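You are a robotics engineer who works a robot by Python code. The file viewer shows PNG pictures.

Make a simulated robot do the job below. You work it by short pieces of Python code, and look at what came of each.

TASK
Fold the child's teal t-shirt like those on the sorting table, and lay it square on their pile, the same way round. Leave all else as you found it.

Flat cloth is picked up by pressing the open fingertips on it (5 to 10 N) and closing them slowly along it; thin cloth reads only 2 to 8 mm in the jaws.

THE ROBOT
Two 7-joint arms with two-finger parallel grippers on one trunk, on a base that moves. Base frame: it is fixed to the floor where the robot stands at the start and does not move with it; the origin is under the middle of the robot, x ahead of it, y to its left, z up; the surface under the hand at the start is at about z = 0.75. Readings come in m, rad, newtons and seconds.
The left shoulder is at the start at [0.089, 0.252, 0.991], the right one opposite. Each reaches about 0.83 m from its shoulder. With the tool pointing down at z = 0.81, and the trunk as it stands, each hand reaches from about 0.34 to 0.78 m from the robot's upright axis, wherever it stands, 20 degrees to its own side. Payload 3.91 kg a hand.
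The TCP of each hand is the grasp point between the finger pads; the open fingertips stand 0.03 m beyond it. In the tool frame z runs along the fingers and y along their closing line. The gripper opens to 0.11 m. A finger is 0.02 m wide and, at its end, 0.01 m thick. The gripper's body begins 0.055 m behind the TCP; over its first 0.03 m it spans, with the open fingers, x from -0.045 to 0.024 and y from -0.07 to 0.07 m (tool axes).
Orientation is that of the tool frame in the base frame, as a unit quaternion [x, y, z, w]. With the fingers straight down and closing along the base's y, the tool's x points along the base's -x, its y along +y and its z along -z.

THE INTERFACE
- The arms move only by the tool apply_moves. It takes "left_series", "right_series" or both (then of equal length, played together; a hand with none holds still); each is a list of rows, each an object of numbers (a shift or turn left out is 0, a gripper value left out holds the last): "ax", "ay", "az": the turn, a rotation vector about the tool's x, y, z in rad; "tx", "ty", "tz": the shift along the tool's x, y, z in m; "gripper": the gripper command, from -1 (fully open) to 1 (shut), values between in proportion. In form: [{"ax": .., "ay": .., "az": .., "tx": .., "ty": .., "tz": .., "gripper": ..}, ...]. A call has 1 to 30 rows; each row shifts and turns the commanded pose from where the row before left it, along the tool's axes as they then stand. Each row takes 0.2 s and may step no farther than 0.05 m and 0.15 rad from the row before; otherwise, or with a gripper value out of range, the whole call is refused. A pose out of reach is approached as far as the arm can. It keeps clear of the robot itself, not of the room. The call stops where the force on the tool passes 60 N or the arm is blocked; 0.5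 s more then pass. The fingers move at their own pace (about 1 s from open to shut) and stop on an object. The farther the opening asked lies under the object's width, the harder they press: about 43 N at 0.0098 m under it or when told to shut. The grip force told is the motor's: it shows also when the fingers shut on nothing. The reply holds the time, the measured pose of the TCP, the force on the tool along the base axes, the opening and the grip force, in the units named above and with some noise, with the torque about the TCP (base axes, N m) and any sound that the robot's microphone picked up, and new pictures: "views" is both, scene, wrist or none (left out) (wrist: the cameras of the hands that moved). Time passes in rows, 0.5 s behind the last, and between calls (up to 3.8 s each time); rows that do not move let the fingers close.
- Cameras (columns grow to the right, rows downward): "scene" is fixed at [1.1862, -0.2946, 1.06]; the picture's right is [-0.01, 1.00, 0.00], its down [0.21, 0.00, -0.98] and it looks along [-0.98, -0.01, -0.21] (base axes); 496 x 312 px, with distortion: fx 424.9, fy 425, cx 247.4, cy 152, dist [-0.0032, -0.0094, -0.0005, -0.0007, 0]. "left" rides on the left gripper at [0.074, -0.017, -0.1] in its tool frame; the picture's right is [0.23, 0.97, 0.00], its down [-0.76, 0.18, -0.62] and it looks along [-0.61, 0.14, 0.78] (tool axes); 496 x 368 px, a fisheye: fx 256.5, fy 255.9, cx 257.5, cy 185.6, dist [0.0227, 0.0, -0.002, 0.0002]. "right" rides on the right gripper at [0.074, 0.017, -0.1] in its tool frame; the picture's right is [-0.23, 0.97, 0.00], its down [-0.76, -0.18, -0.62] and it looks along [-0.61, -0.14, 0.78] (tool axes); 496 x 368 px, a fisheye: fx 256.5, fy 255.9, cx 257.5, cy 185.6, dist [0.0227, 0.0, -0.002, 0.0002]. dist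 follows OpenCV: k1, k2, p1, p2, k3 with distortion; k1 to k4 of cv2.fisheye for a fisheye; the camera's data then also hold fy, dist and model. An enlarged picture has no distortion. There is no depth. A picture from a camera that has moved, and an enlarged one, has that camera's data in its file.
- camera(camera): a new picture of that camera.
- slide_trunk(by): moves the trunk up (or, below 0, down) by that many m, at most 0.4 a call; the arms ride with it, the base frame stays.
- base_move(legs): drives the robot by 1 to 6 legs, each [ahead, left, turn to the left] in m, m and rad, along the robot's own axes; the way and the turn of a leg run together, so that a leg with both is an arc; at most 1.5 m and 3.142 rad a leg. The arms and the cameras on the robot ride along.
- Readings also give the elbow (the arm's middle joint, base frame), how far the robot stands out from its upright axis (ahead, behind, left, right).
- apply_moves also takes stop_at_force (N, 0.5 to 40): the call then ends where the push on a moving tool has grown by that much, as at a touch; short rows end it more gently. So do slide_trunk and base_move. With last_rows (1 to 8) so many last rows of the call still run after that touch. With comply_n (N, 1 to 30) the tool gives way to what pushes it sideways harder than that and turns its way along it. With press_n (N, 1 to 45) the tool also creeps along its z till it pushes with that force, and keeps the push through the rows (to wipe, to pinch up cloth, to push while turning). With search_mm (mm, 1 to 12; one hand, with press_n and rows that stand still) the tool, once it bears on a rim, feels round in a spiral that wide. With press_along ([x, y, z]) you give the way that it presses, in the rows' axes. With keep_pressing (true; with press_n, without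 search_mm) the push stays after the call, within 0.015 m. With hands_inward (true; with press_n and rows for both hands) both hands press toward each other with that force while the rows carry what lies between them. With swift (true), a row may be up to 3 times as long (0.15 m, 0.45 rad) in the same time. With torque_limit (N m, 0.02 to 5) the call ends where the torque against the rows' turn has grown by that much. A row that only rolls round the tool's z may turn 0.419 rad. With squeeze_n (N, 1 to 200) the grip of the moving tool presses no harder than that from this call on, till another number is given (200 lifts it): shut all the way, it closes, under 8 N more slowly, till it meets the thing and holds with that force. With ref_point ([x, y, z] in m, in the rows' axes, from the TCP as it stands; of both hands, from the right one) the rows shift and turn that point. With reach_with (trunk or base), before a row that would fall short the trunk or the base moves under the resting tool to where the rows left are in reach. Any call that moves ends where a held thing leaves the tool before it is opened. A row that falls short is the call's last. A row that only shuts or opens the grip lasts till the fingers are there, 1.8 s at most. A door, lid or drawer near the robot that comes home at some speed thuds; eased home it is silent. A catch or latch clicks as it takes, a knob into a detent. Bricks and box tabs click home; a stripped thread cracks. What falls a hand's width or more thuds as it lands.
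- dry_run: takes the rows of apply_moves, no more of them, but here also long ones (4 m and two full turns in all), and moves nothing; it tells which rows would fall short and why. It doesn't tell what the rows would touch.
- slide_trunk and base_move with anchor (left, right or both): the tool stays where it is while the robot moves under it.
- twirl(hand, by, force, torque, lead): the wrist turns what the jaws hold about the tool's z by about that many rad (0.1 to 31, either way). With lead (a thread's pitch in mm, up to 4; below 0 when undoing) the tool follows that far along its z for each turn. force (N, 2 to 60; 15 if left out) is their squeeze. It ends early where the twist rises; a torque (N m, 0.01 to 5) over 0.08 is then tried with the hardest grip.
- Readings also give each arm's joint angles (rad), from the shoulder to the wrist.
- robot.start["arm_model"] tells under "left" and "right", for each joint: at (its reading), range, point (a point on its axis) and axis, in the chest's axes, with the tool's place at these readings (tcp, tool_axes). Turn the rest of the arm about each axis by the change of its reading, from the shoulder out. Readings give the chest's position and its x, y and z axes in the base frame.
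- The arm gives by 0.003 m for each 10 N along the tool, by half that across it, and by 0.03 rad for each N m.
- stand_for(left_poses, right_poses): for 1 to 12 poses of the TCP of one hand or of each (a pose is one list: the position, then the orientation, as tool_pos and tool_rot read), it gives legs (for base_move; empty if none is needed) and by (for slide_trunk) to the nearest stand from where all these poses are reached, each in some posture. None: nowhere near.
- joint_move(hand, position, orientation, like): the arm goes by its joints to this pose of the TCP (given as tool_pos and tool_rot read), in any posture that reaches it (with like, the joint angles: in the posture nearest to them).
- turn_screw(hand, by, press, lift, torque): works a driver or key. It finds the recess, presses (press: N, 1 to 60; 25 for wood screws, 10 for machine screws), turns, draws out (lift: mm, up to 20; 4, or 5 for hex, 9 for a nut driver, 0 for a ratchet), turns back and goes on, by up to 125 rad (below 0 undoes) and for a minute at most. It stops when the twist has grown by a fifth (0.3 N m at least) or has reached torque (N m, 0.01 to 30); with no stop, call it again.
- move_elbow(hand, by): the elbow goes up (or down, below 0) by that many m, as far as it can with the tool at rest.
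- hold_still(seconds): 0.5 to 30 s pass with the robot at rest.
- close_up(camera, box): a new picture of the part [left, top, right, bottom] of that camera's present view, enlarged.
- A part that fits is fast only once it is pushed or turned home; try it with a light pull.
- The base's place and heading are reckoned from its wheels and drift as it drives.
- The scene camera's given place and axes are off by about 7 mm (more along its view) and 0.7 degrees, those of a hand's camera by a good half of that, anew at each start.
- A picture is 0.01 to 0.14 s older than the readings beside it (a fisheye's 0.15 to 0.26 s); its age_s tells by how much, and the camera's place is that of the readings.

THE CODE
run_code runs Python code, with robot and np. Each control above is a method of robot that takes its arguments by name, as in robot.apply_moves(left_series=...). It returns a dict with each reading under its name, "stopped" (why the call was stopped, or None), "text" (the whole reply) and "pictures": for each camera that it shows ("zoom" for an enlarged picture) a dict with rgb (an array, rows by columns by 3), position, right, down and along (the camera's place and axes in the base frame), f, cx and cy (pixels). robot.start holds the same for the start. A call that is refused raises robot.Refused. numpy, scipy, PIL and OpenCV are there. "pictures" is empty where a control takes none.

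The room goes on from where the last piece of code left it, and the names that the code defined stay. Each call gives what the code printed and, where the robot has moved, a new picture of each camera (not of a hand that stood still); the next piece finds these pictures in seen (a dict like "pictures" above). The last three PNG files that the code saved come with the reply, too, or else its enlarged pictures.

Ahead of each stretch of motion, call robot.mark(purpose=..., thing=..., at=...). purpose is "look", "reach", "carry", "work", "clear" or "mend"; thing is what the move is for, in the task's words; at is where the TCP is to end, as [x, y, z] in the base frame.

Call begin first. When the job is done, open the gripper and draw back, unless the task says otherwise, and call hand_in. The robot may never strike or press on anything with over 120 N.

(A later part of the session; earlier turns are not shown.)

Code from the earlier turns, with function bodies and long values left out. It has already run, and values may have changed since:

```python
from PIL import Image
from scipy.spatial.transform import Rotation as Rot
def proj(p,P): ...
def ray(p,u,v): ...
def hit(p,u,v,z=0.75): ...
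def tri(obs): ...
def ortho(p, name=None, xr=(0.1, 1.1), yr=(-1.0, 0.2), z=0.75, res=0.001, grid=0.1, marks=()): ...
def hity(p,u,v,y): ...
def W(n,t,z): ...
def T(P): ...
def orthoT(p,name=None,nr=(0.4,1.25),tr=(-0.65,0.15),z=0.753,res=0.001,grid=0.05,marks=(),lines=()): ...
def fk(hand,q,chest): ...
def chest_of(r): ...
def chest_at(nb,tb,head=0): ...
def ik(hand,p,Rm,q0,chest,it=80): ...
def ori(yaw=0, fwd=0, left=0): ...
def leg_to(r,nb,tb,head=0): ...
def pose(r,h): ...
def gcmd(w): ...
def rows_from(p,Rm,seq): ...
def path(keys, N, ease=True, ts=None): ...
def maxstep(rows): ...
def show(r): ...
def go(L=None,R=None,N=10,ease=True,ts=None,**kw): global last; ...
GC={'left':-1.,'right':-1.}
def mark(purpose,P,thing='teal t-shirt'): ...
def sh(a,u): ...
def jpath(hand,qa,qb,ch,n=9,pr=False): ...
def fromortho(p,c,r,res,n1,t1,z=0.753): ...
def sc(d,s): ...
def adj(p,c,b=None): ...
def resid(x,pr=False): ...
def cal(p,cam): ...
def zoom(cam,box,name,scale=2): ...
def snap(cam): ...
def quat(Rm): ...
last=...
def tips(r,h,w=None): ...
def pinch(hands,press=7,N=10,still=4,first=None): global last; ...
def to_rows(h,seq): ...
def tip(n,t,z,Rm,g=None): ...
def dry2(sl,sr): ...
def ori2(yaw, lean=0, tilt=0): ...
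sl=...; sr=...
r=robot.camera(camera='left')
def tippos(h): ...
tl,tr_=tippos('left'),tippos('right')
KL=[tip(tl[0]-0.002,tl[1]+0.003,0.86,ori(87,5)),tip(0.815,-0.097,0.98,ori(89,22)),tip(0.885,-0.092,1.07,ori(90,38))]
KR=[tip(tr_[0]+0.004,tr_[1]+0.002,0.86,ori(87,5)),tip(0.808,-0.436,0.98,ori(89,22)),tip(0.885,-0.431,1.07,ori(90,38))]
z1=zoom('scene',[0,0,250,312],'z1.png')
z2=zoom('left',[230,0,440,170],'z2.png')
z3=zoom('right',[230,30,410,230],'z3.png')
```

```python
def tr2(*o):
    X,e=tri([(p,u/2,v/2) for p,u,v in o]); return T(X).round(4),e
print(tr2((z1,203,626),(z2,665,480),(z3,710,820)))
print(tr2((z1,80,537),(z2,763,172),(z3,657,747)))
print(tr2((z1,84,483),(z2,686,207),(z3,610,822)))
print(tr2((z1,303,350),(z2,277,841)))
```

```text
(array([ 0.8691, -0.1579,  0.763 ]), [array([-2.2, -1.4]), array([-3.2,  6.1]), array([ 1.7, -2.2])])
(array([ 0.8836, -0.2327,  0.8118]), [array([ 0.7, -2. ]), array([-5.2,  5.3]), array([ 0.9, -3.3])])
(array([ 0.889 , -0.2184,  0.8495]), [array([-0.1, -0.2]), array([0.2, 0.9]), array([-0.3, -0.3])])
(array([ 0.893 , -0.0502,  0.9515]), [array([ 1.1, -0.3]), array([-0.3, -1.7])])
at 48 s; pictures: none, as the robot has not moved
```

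```python
pts=[(0.922,1.068,40),(0.905,1.052,40),(0.86,1.036,39),(0.76,0.945,37),(0.66,0.853,33),(0.565,0.765,26)]
KL=[tip(n,-0.089+0.002*i/5,z,ori(90,a)) for i,(n,z,a) in enumerate(pts)]
KR=[tip(n,-0.428+0.002*i/5,z,ori(90,a)) for i,(n,z,a) in enumerate(pts)]
ts=[0,0.16,0.27,0.37,0.58,0.79,1]
mark('work',KL[-1][0])
go(L=KL,R=KR,N=30,ts=ts,dry=True)
```

```text
every row is in reach
at 48 s; pictures: scene
```

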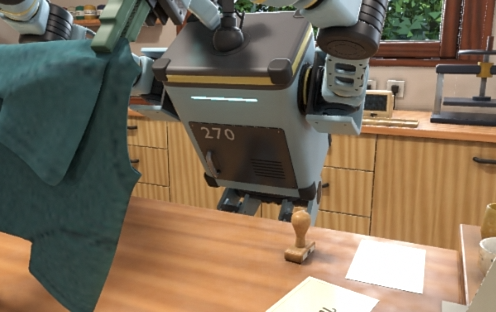

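```python
go(L=KL[:4],R=KR[:4],N=20,ts=[0,0.25,0.42,0.6,1])
```

```text
t 52.9 stopped None
left tcp [ 0.7403 -0.0873  0.9703] tip [ 0.7584 -0.0873  0.9463] z [ 0.6  0.  -0.8] y [-0.8 -0.  -0.6] F [ 0.4 -1.7 -0.8] w 0.0037 42.9 q [2.51, 0.696, -1.573, 1.824, -1.878, 1.422, -0.426]
right tcp [ 0.7409 -0.4268  0.9677] tip [ 0.7588 -0.4269  0.9436] z [ 0.59 -0.01 -0.8 ] y [-0.8   0.   -0.59] F [-0.1  0.5 -0.4] w 0.0038 42.4 q [2.489, 0.658, -1.548, 1.822, 1.246, -1.463, -0.38]
  > left joints allow a turn about the tool's z of: [2.618, -3.491]
  > right joints allow a turn about the tool's z of: [3.491, -2.618]
at 53 s; pictures: scene, right, left
```

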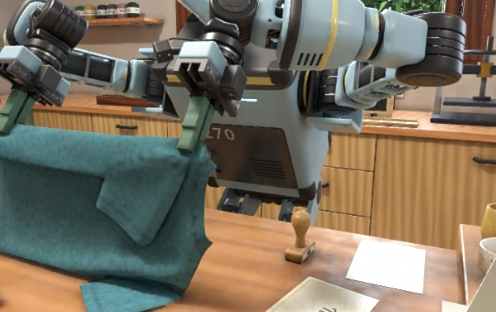

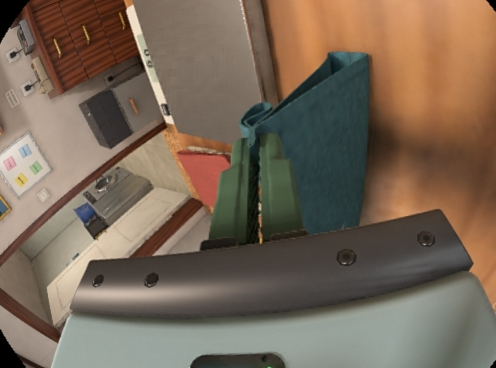

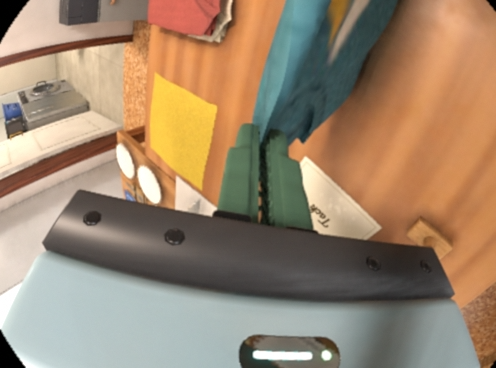

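```python
z3=zoom('right',[290,30,400,130],'z3.png'); z1=zoom('scene',[0,120,230,312],'z1.png')
```

```text
at 54 s; pictures: z3.png, z1.png
```

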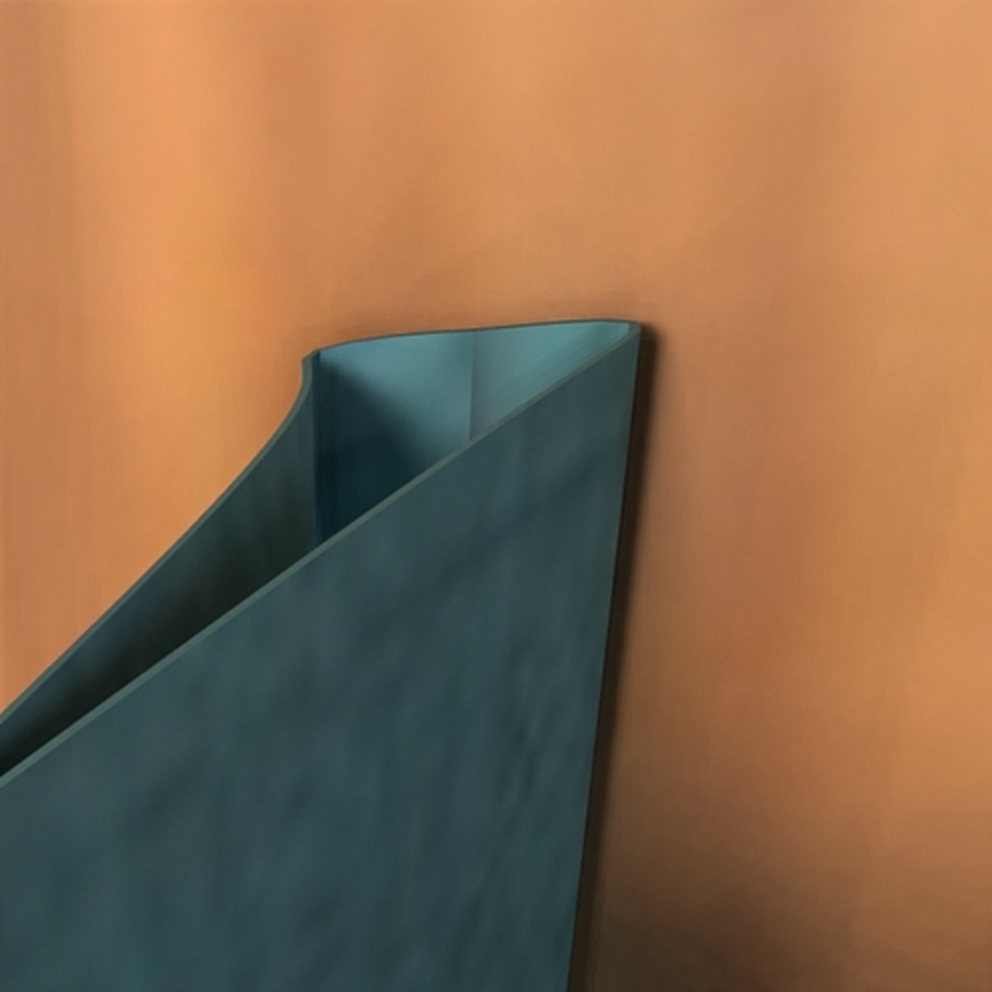

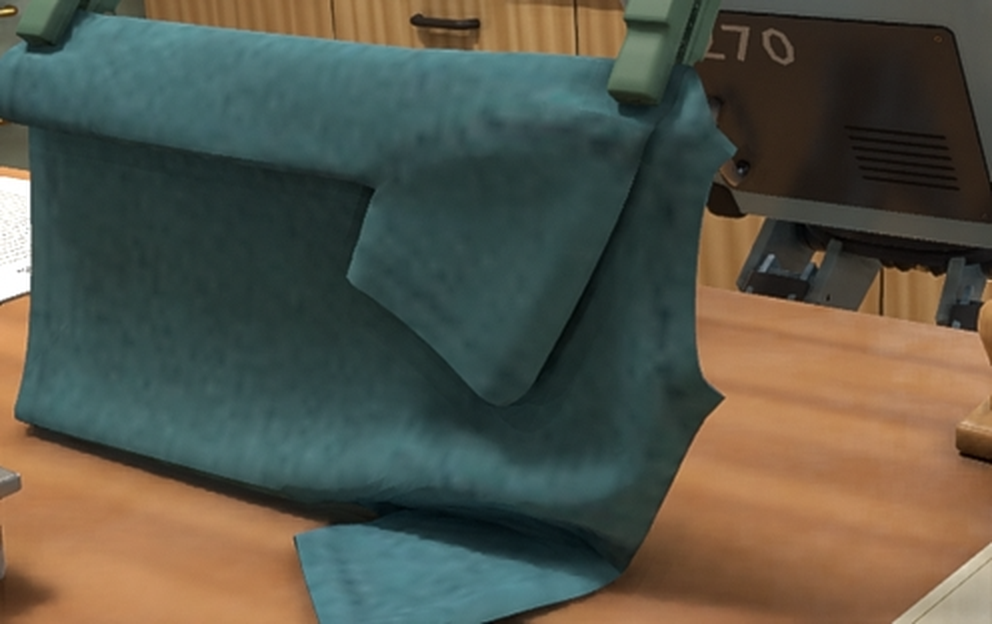

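```python
print([T(hit(z3,u/2,v/2,0.751)).round(3) for u,v in[(473,330),(320,352),(630,322)]])
ns=T(hit(z3,473/2,330/2,0.751))[0]
nf=float(np.clip(ns-0.225,0.548,0.565)); print(nf)
pts=[(0.65,0.852,32),(nf+0.015,0.777,24),(nf,0.765,22)]
KL=[tip(n,-0.087,z,ori(90,a)) for n,z,a in pts]; KR=[tip(n,-0.4265,z,ori(90,a)) for n,z,a in pts]
go(L=KL,R=KR,N=16,ts=[0,0.48,0.88,1],dry=True)
mark('work',KL[-1][0])
go(L=KL,R=KR,N=16,ts=[0,0.48,0.88,1])
```

```text
[array([ 0.77 , -0.442,  0.751]), array([ 0.793, -0.441,  0.751]), array([ 0.748, -0.441,  0.751])]
0.548
every row is in reach
t 57.3 stopped None
left tcp [ 0.5355 -0.089   0.7924] tip [ 0.5468 -0.089   0.7646] z [ 0.38  0.   -0.93] y [-0.93  0.   -0.38] F [-0.5  1.  -0.9] w 0.0036 43.1 q [2.279, 0.855, -1.745, 2.484, -2.019, 1.485, 0.086]
right tcp [ 0.5361 -0.425   0.7917] tip [ 0.5476 -0.4247  0.764 ] z [ 0.38  0.01 -0.92] y [-0.92  0.   -0.38] F [-0.3 -0.9 -0.5] w 0.0038 42.9 q [2.25, 0.789, -1.712, 2.48, 1.117, -1.531, 0.159]
  > left joints allow a turn about the tool's z of: [3.316, -3.142]
  > right joints allow a turn about the tool's z of: [3.142, -3.316]
at 57 s; pictures: scene, right, left
```

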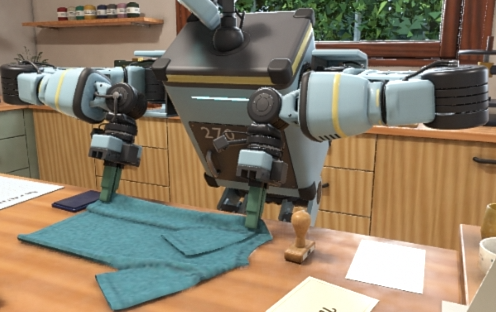

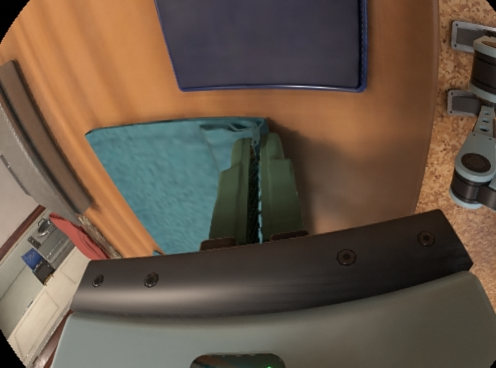

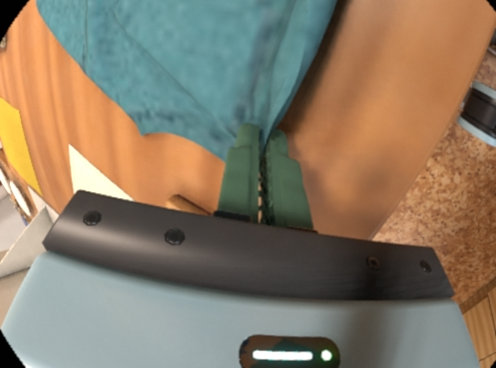

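```python
z3=zoom('right',[170,80,310,190],'z3.png'); z1=zoom('scene',[10,170,290,312],'z1.png'); z2=zoom('right',[70,90,230,230],'z2.png')
```

```text
at 57 s; pictures: z3.png, z1.png, z2.png
```

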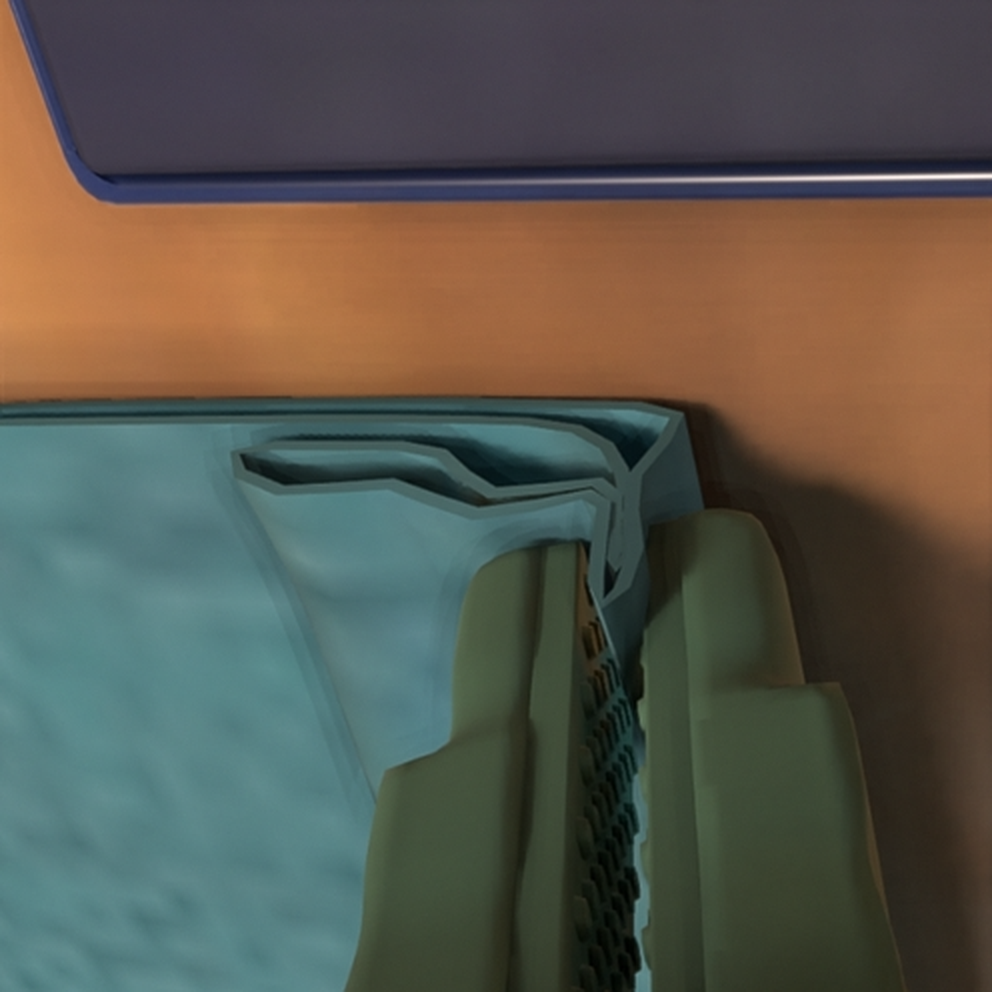

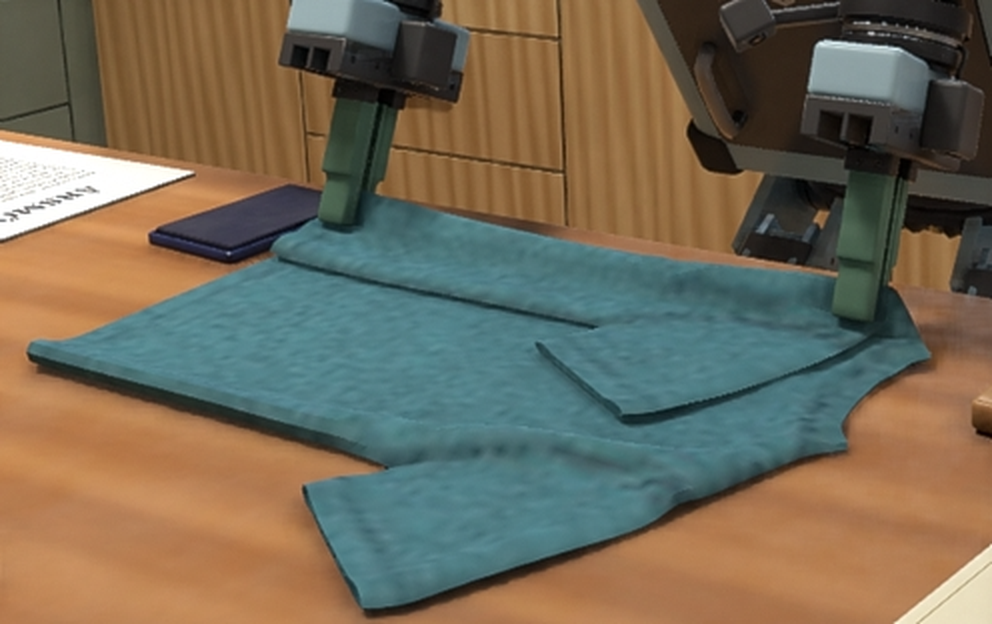

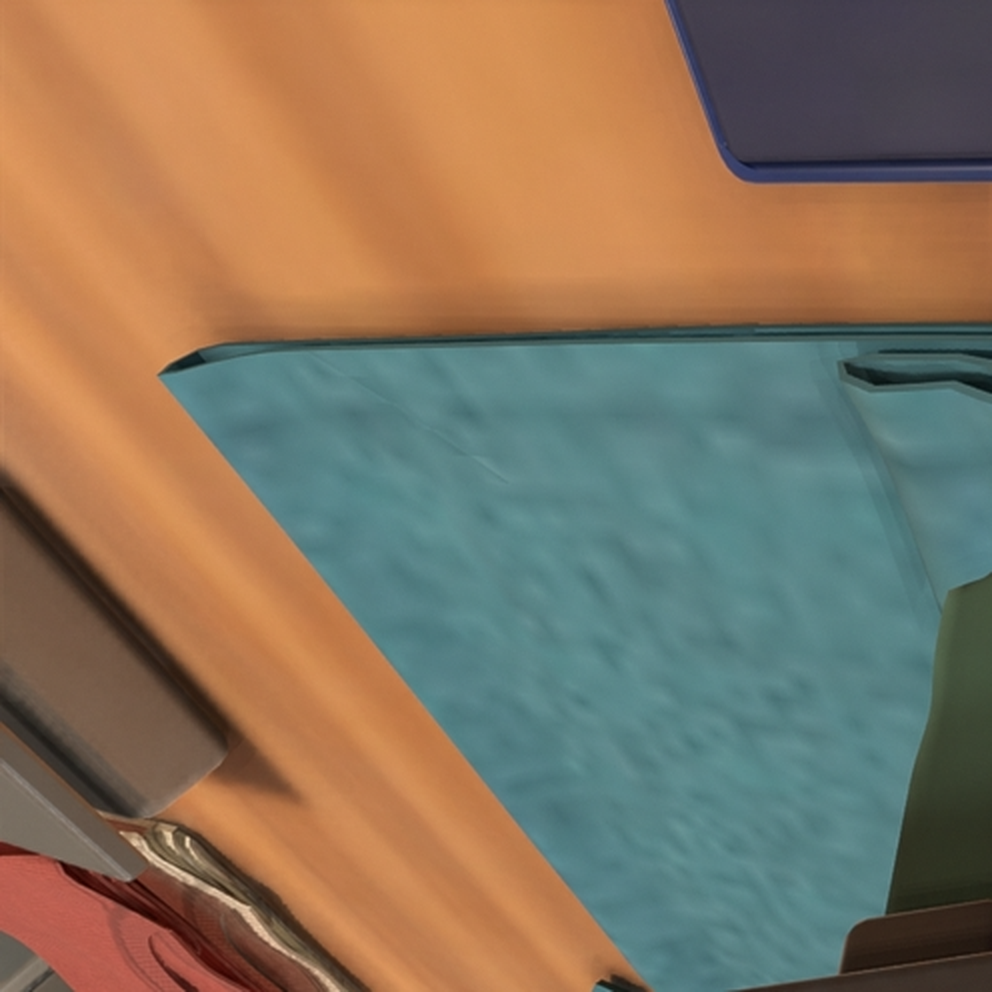

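```python
def rel(t): return [tip(0.543,t,0.766,ori(90,20),gcmd(0.03)),tip(0.530,t,0.768,ori(90,16),gcmd(0.032)),tip(0.518,t,0.778,ori(90,12),gcmd(0.034)),tip(0.515,t,0.805,ori(90,10),gcmd(0.036))]
KL=rel(-0.089)+[tip(0.58,-0.12,0.87,ori(90,6),gcmd(0.05)),tip(0.72,-0.19,0.90,ori(90,4),gcmd(0.06))]
KR=rel(-0.425)+[tip(0.57,-0.43,0.86,ori(90,6),gcmd(0.05)),tip(0.68,-0.43,0.88,ori(90,0),gcmd(0.06))]
mark('clear',KL[3][0])
go(L=KL[:4],R=KR[:4],N=7,ts=[0,2,3.5,5,7],ease=False)
mark('reach',KL[-1][0])
go(L=KL[4:],R=KR[4:],N=9)
```

```text
t 59.4 stopped None
left tcp [ 0.5119 -0.088   0.8361] tip [ 0.5169 -0.088   0.8065] z [ 0.17  0.   -0.99] y [-0.99  0.   -0.17] F [-0.1  0.2  0. ] w 0.0362 0.2 q [2.388, 0.864, -1.639, 2.433, -1.606, 1.524, -0.012]
right tcp [ 0.5123 -0.4257  0.8346] tip [ 0.5173 -0.4258  0.805 ] z [ 0.17 -0.   -0.99] y [-0.99 -0.   -0.17] F [-0.7  0.  -0.1] w 0.0363 0.0 q [2.353, 0.791, -1.602, 2.428, 1.529, -1.557, 0.073]
  > left joints allow a turn about the tool's z of: [2.967, -2.967]
  > right joints allow a turn about the tool's z of: [2.793, -2.967]
t 62.1 stopped None
left tcp [ 0.7204 -0.1877  0.9313] tip [ 0.7226 -0.1879  0.9014] z [ 0.07 -0.   -1.  ] y [-1.   -0.   -0.07] F [-0.6 -0.6  0.4] w 0.0592 0.0 q [2.456, 0.314, -1.562, 1.346, -1.415, 1.667, -0.536]
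right tcp [ 0.6784 -0.4316  0.9097] tip [ 0.6783 -0.4316  0.8797] z [-0.  0. -1.] y [-1. -0.  0.] F [-0.3 -0.  -0.9] w 0.0604 0.0 q [2.41, 0.602, -1.536, 1.632, 1.754, -1.71, -0.515]
  > left joints allow a turn about the tool's z of: [2.443, -3.84]
  > right joints allow a turn about the tool's z of: [3.491, -2.443]
at 62 s; pictures: scene, right, left
```

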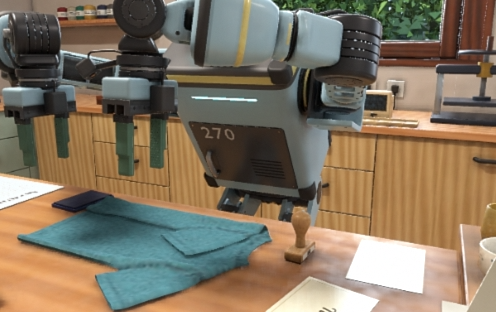

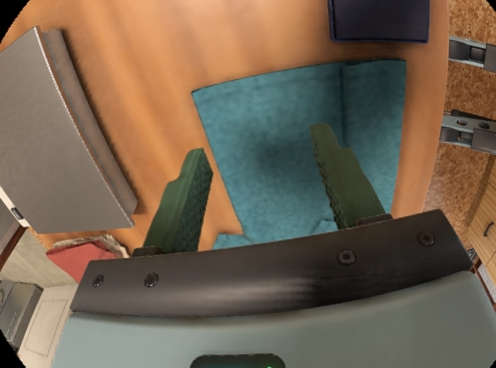

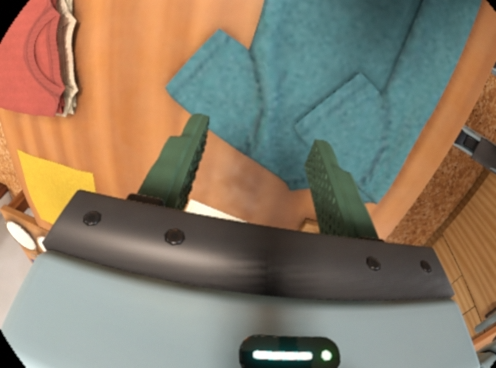

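```python
L4=snap('left');R4=snap('right');C4=snap('scene')
zl=zoom('left',[150,0,470,220],'z2.png'); zr_=zoom('right',[180,40,420,250],'z3.png')
orthoT(L4,'a.png',nr=(0.46,0.92),tr=(-0.5,0.0),z=0.752,res=0.0005)
orthoT(R4,'b.png',nr=(0.46,0.92),tr=(-0.5,0.0),z=0.752,res=0.0005)
z1=zoom('scene',[10,170,290,312],'z1.png')
```

```text
at 62 s; pictures: a.png, b.png, z1.png
```

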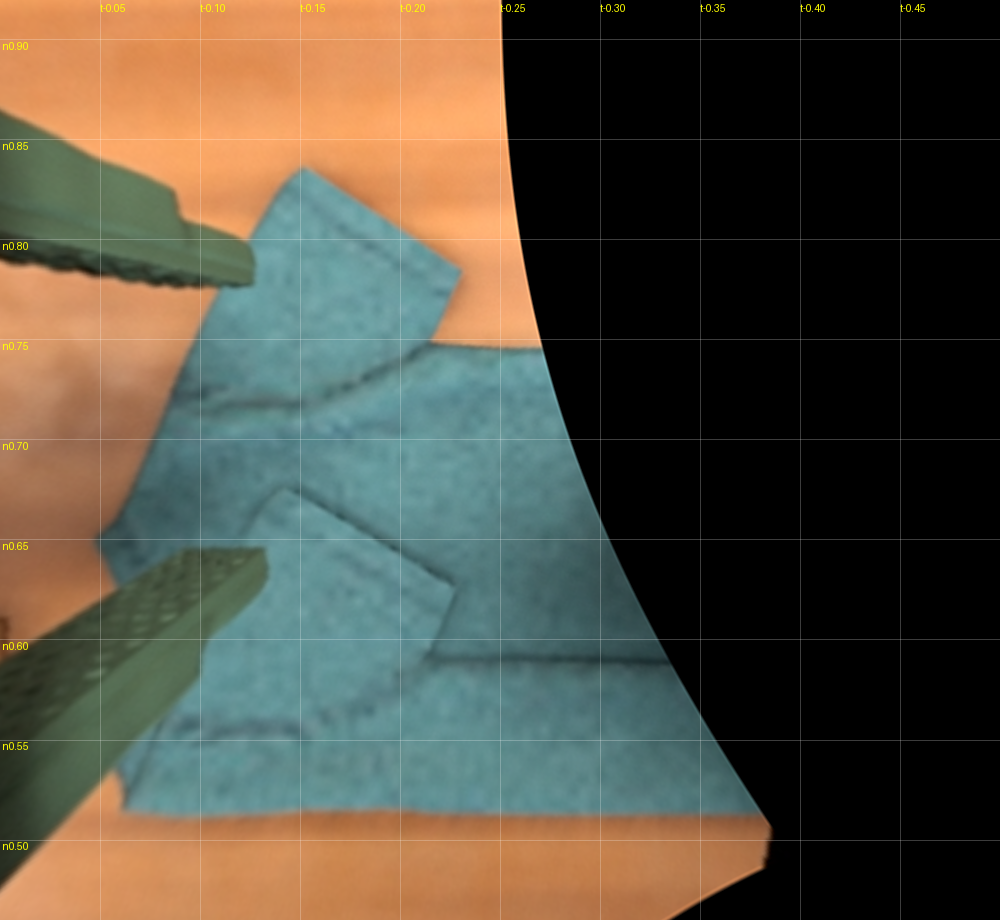

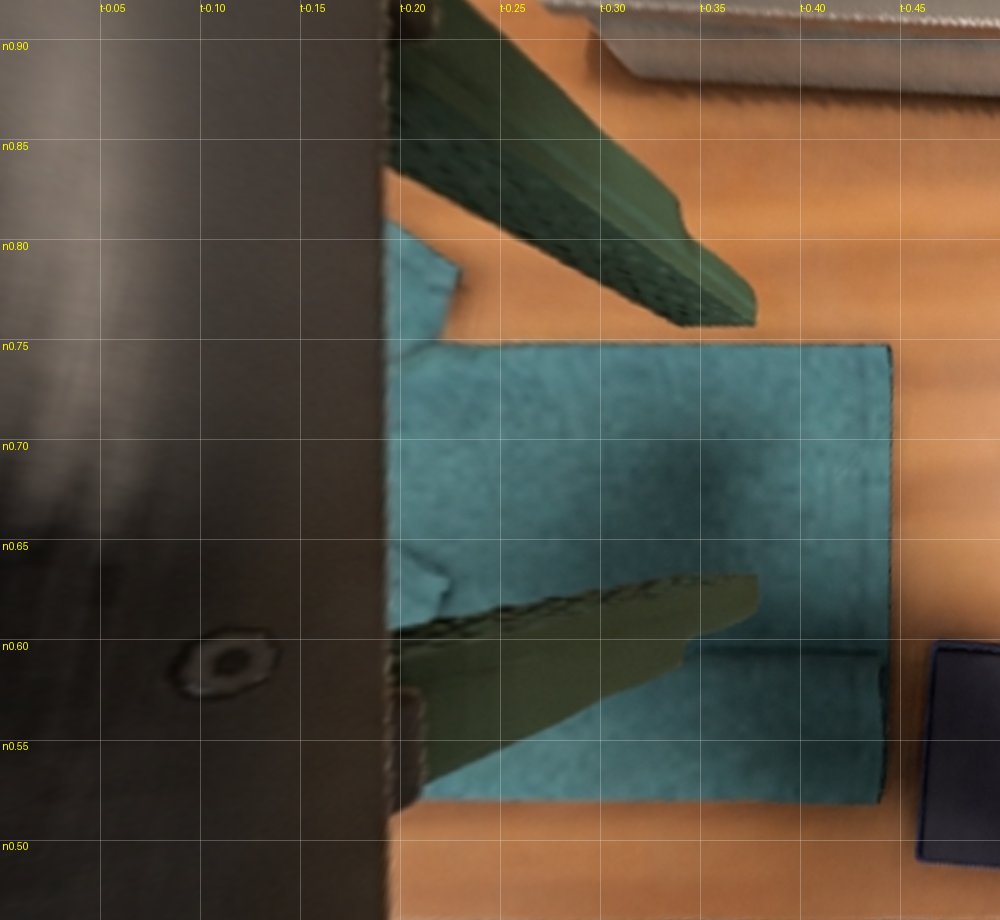

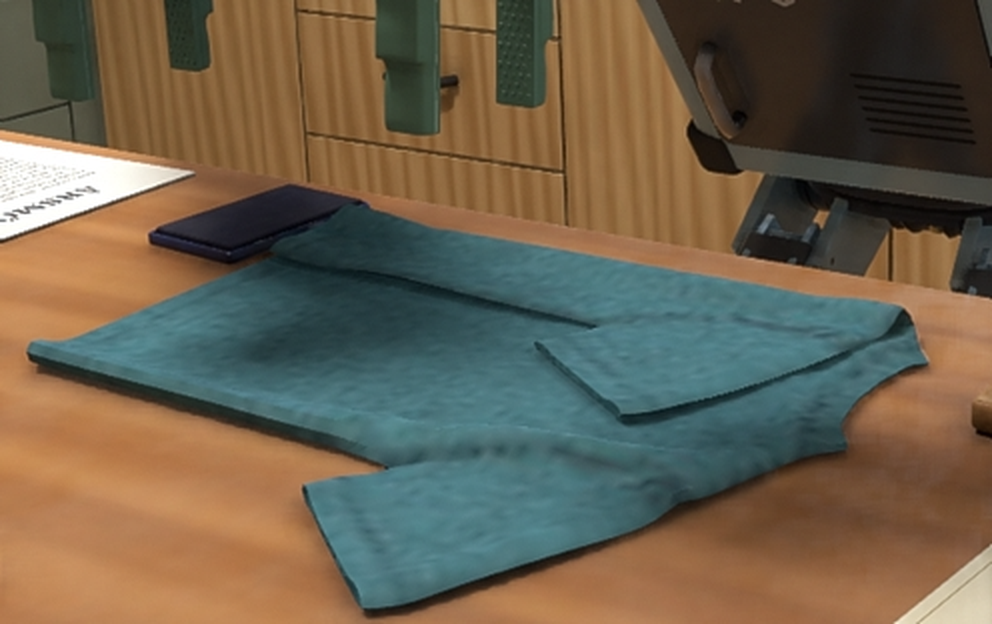

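```python
nS=np.array([0.837,-0.547]); pS=np.array([0.815,-0.184])-0.027*nS; pH=np.array([0.719,-0.425]); YS=90-33.2
mark('reach',W(*pS,0.795))
kw=dict(L=[tip(pS[0]-0.006,pS[1]-0.002,0.80,ori(YS+4),gcmd(0.042)),tip(*pS,0.765,ori(YS),gcmd(0.04))],R=[tip(pH[0]-0.003,pH[1],0.80,ori(90),gcmd(0.042)),tip(*pH,0.767,ori(90),gcmd(0.04))],N=8,ts=[0,0.7,1])
go(dry=True,**kw); go(**kw)
orthoT(snap('left'),'a.png',nr=(0.62,0.9),tr=(-0.27,-0.03),z=0.752,res=0.0004,lines=tips(last,'left'))
orthoT(snap('right'),'b.png',nr=(0.5,0.8),tr=(-0.5,-0.34),z=0.753,res=0.0004,lines=tips(last,'right'))
```

```text
every row is in reach
t 64.3 stopped None
left tcp [ 0.7899 -0.1685  0.7919] tip [ 0.7898 -0.1685  0.7619] z [-0.  0. -1.] y [-0.84  0.55  0.  ] F [ 0.   0.4 -0.2] w 0.0399 0.0 q [2.213, 0.18, -1.63, 0.932, -1.527, 1.532, -1.408]
right tcp [ 0.7191 -0.4246  0.7974] tip [ 0.719  -0.4244  0.7674] z [-0.  0. -1.] y [-1.    0.01  0.  ] F [ 0.5  0.2 -0.6] w 0.0405 0.0 q [2.229, 0.532, -1.62, 1.489, 1.599, -1.534, -0.6]
  > left joints allow a turn about the tool's z of: [1.571, -4.363]
  > right joints allow a turn about the tool's z of: [3.491, -2.269]
at 64 s; pictures: scene, right, left, a.png, b.png
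```

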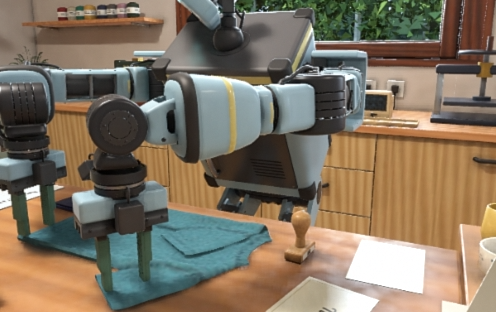

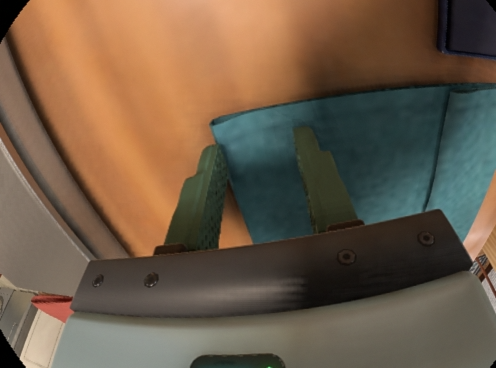

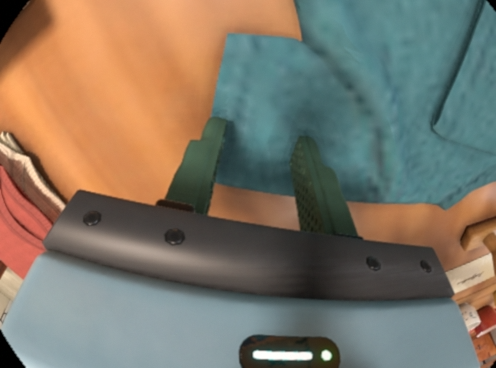

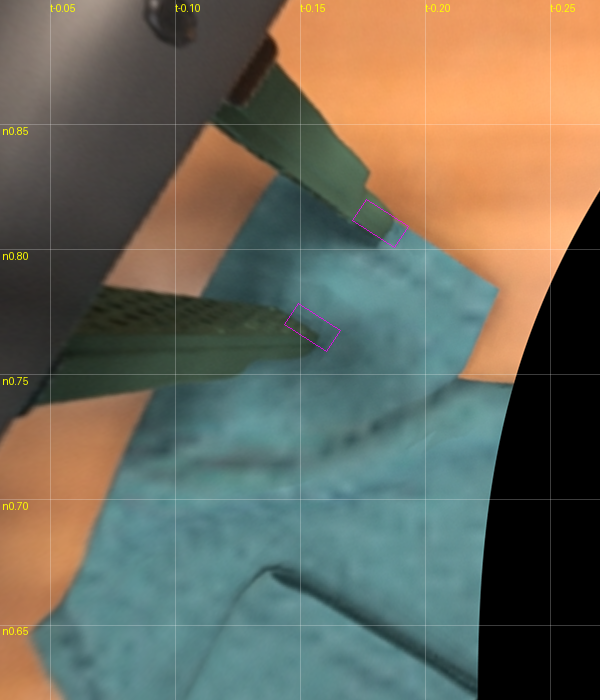

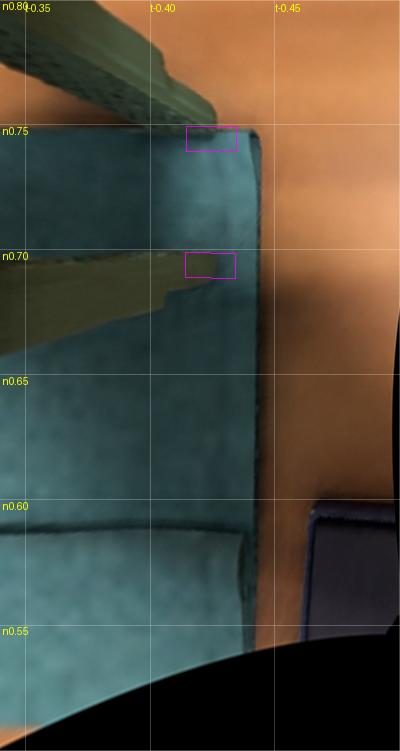

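```python
def pinch(hands,press=7,N=10,still=3,first=None,slide=None):
    global last
    a={h+'_series':(first[h] if first else [])+[dict(gripper=GC[h])]*still for h in hands}
    last=robot.apply_moves(**a,press_n=press); show(last)
    if last['stopped']: return
    a={h+'_series':[dict(gripper=float(g),ty=float(slide[h]/N)) for g in np.linspace(GC[h],1,N+1)[1:]]+[dict(gripper=1.)] for h in hands}
    last=robot.apply_moves(**a,press_n=press); show(last)
    for h in hands: GC[h]=1.
mark('work',W(*pS,0.781))
first={'left':to_rows('left',[tip(pS[0]-0.001,pS[1]+0.001,0.757,ori(YS))[:2],tip(pS[0]-0.001,pS[1]+0.001,0.754,ori(YS))[:2]]),'right':to_rows('right',[tip(*pH,0.759,ori(90))[:2],tip(*pH,0.7545,ori(90))[:2]])}
pinch(['left','right'],first=first,slide={'left':0.015,'right':0.015})
z=zoom('right',[190,90,330,200],'z1.png'); z=zoom('left',[190,60,330,200],'z2.png'); z1=zoom('scene',[10,170,290,312],'z3.png')
```

```text
t 65.5 stopped None
left tcp [ 0.792  -0.1677  0.7823] tip [ 0.7921 -0.1677  0.7523] z [ 0.  0. -1.] y [-0.84  0.55 -0.  ] F [-0.5  0.7  7.6] w 0.0399 0.0 q [2.197, 0.176, -1.634, 0.92, -1.538, 1.515, -1.415]
right tcp [ 0.7196 -0.426   0.7819] tip [ 0.7199 -0.4261  0.7519] z [ 0.01 -0.   -1.  ] y [-1.   -0.   -0.01] F [ 1.2 -0.2  9.2] w 0.0403 0.2 q [2.201, 0.536, -1.627, 1.494, 1.566, -1.51, -0.604]
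  > left joints allow a turn about the tool's z of: [1.571, -4.363]
  > right joints allow a turn about the tool's z of: [3.491, -2.269]
t 68.2 stopped None
left tcp [ 0.7792 -0.1602  0.7823] tip [ 0.7796 -0.1603  0.7523] z [ 0.01 -0.   -1.  ] y [-0.84  0.55 -0.01] F [ 1.7 -1.1  5. ] w 0.0051 6.6 q [2.201, 0.243, -1.635, 1.045, -1.545, 1.506, -1.358]
right tcp [ 0.7054 -0.426   0.7833] tip [ 0.7058 -0.4261  0.7533] z [ 0.01 -0.   -1.  ] y [-1.   -0.   -0.01] F [1.8 1.9 7.1] w 0.0048 6.0 q [2.201, 0.56, -1.625, 1.564, 1.559, -1.513, -0.56]
  > left joints allow a turn about the tool's z of: [1.571, -4.363]
  > right joints allow a turn about the tool's z of: [3.491, -2.443]
at 68 s; pictures: scene, right, left, z1.png, z2.png, z3.png
```

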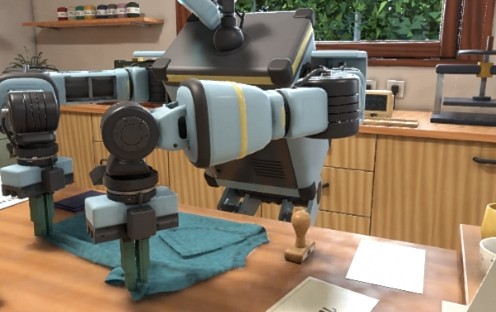

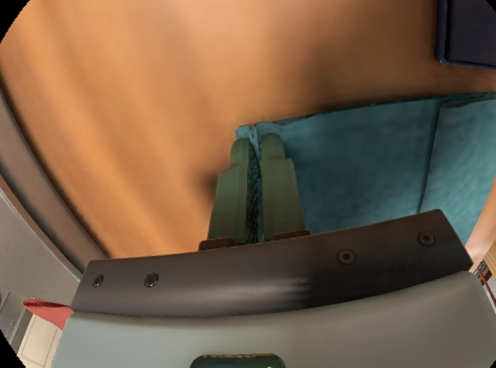

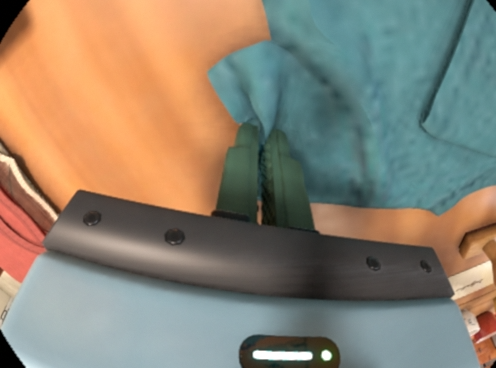

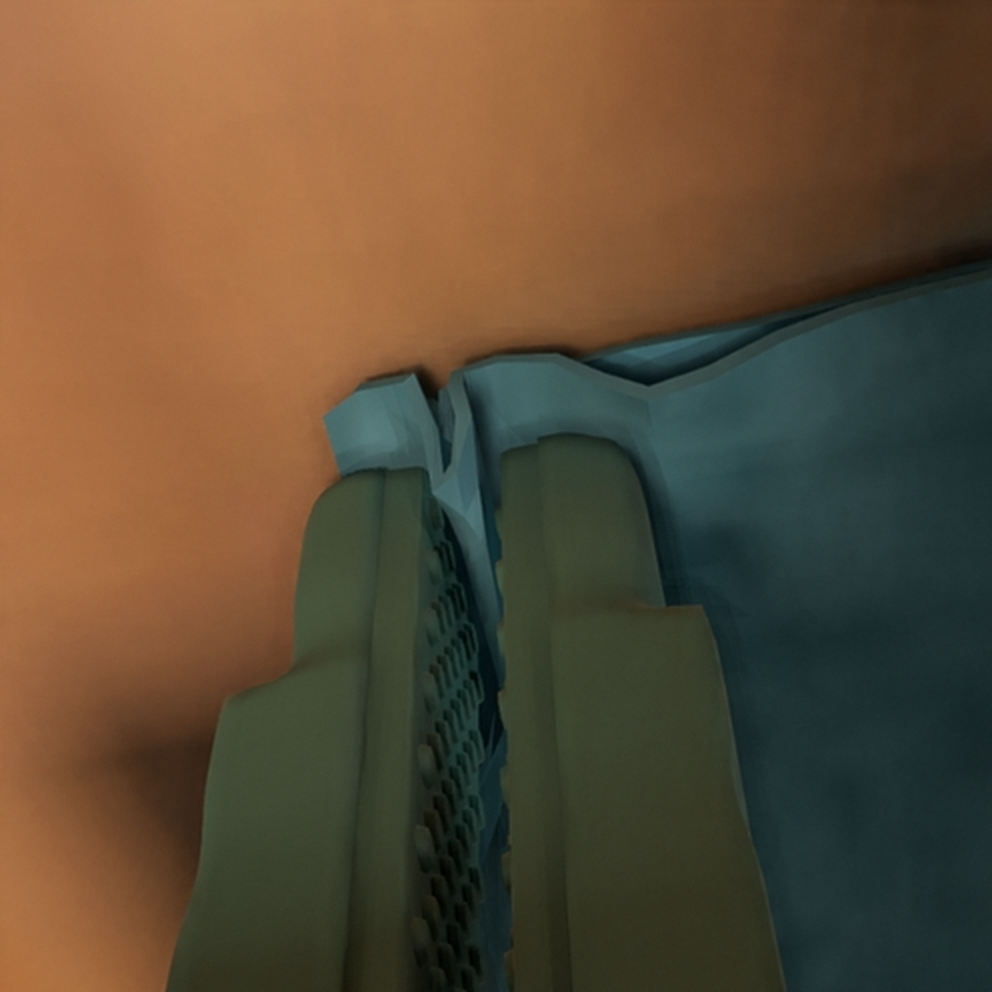

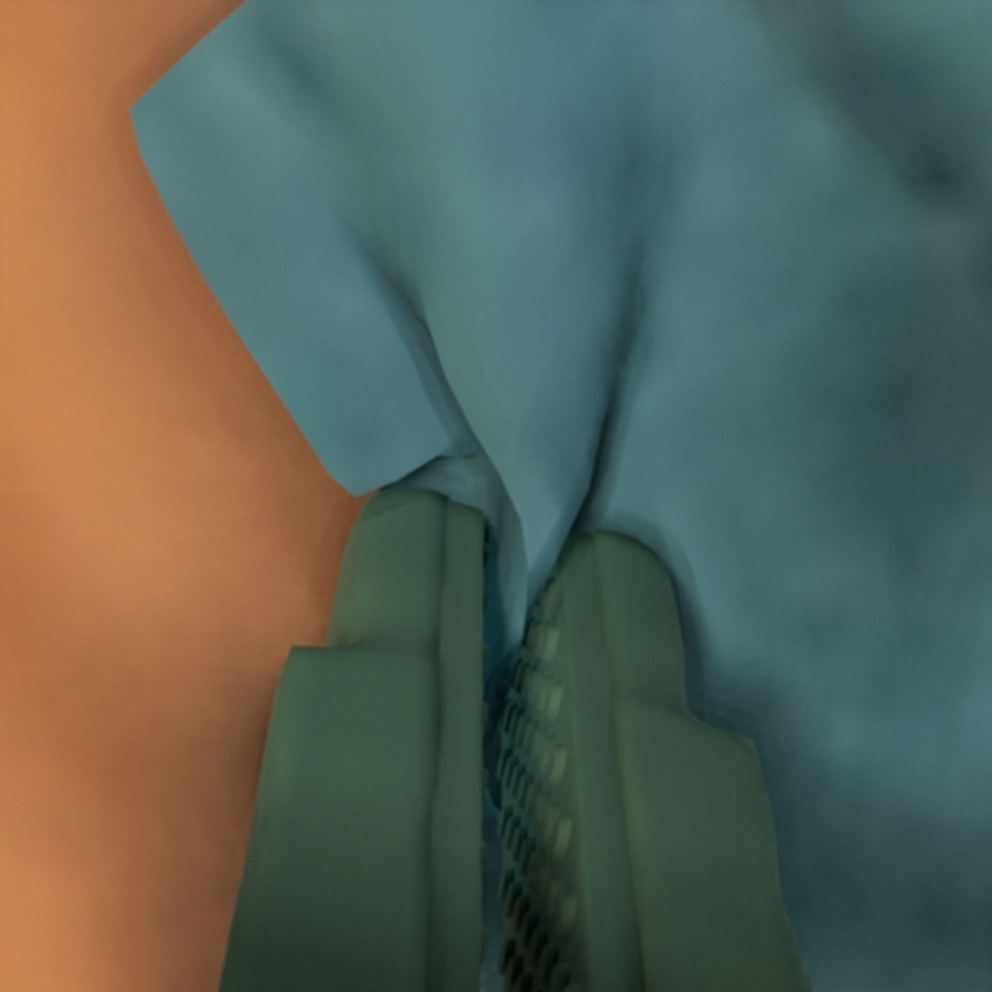

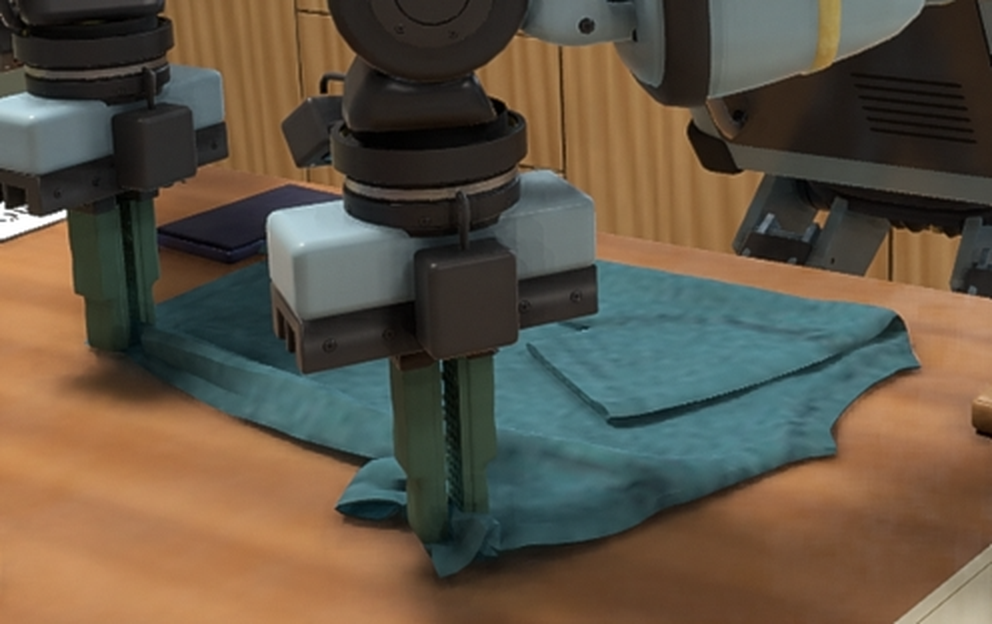

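```python
orthoT(snap('left'),'a.png',nr=(0.46,0.86),tr=(-0.35,0.0),z=0.754,res=0.0005)
orthoT(snap('right'),'b.png',nr=(0.46,0.86),tr=(-0.5,-0.2),z=0.754,res=0.0005)
C5=snap('scene')
a=orthoT(C4,None,nr=(0.46,0.86),tr=(-0.5,0.0),z=0.754,res=0.0006); b=orthoT(C5,None,nr=(0.46,0.86),tr=(-0.5,0.0),z=0.754,res=0.0006)
Image.fromarray((a//2+b//2)).save('c.png')
```

```text
at 68 s; pictures: a.png, b.png, c.png
```

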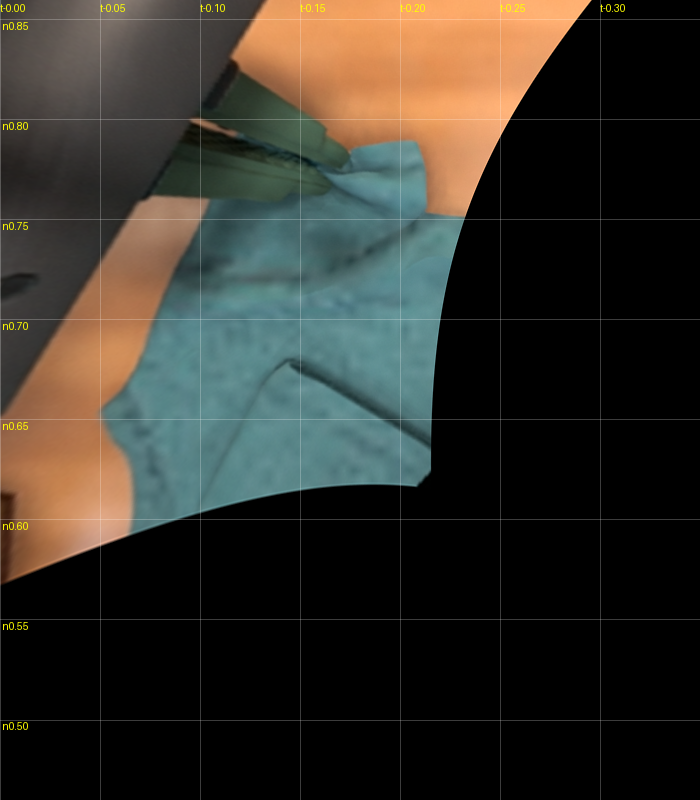

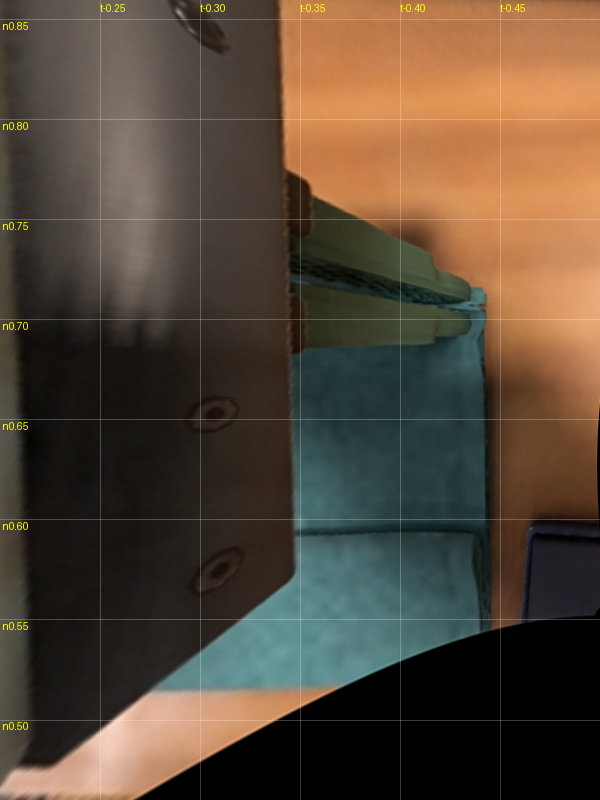

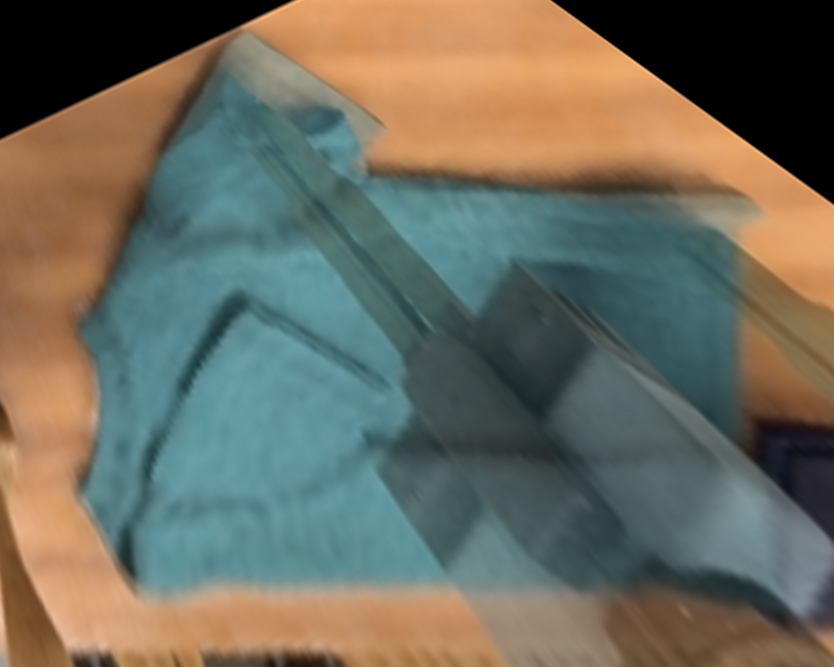

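```python
tl,tr_=tippos('left'),tippos('right')
KL=[];KR=[]
for f in (0.2,0.4,0.6,0.8,1.0):
    a=np.pi*f; c=(1-np.cos(a))/2
    KL.append(tip(tl[0]+(0.597-tl[0])*c,-0.160+0.001*f,tl[2]+0.083*np.sin(a)+(0.770-tl[2])*c,ori2(YS+(123-YS)*c,0,42*f)))
    KR.append(tip(tr_[0]+(0.665-tr_[0])*c,-0.427,tr_[2]+0.022*np.sin(a)+(0.765-tr_[2])*c,ori2(90,0,42*f)))
mark('work',KL[-1][0])
kw=dict(L=KL,R=KR,N=18,ts=[0,1,2,3,4,5])
go(dry=True,**kw); go(**kw)
z=zoom('right',[170,80,330,200],'z1.png'); z=zoom('left',[130,20,370,220],'z2.png'); z1=zoom('scene',[10,170,290,312],'z3.png')
```

```text
every row is in reach
t 72.5 stopped None
left tcp [ 0.5785 -0.1687  0.789 ] tip [ 0.5952 -0.1578  0.7666] z [ 0.56  0.36 -0.75] y [-0.63 -0.4  -0.67] F [-0.6  0.2  0.4] w 0.0043 4.4 q [2.459, 0.227, -2.0, 2.187, -2.0, 1.724, 0.96]
right tcp [ 0.6462 -0.4245  0.7862] tip [ 0.6662 -0.4245  0.7639] z [ 0.67  0.   -0.74] y [-0.74  0.   -0.67] F [-0.6  0.1  5.5] w 0.0032 43.0 q [2.159, 0.768, -1.759, 2.279, 0.663, -1.438, 0.075]
  > left joints allow a turn about the tool's z of: [4.014, -2.094]
  > right joints allow a turn about the tool's z of: [4.538, -3.665]
at 73 s; pictures: scene, right, left, z1.png, z2.png, z3.png
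```

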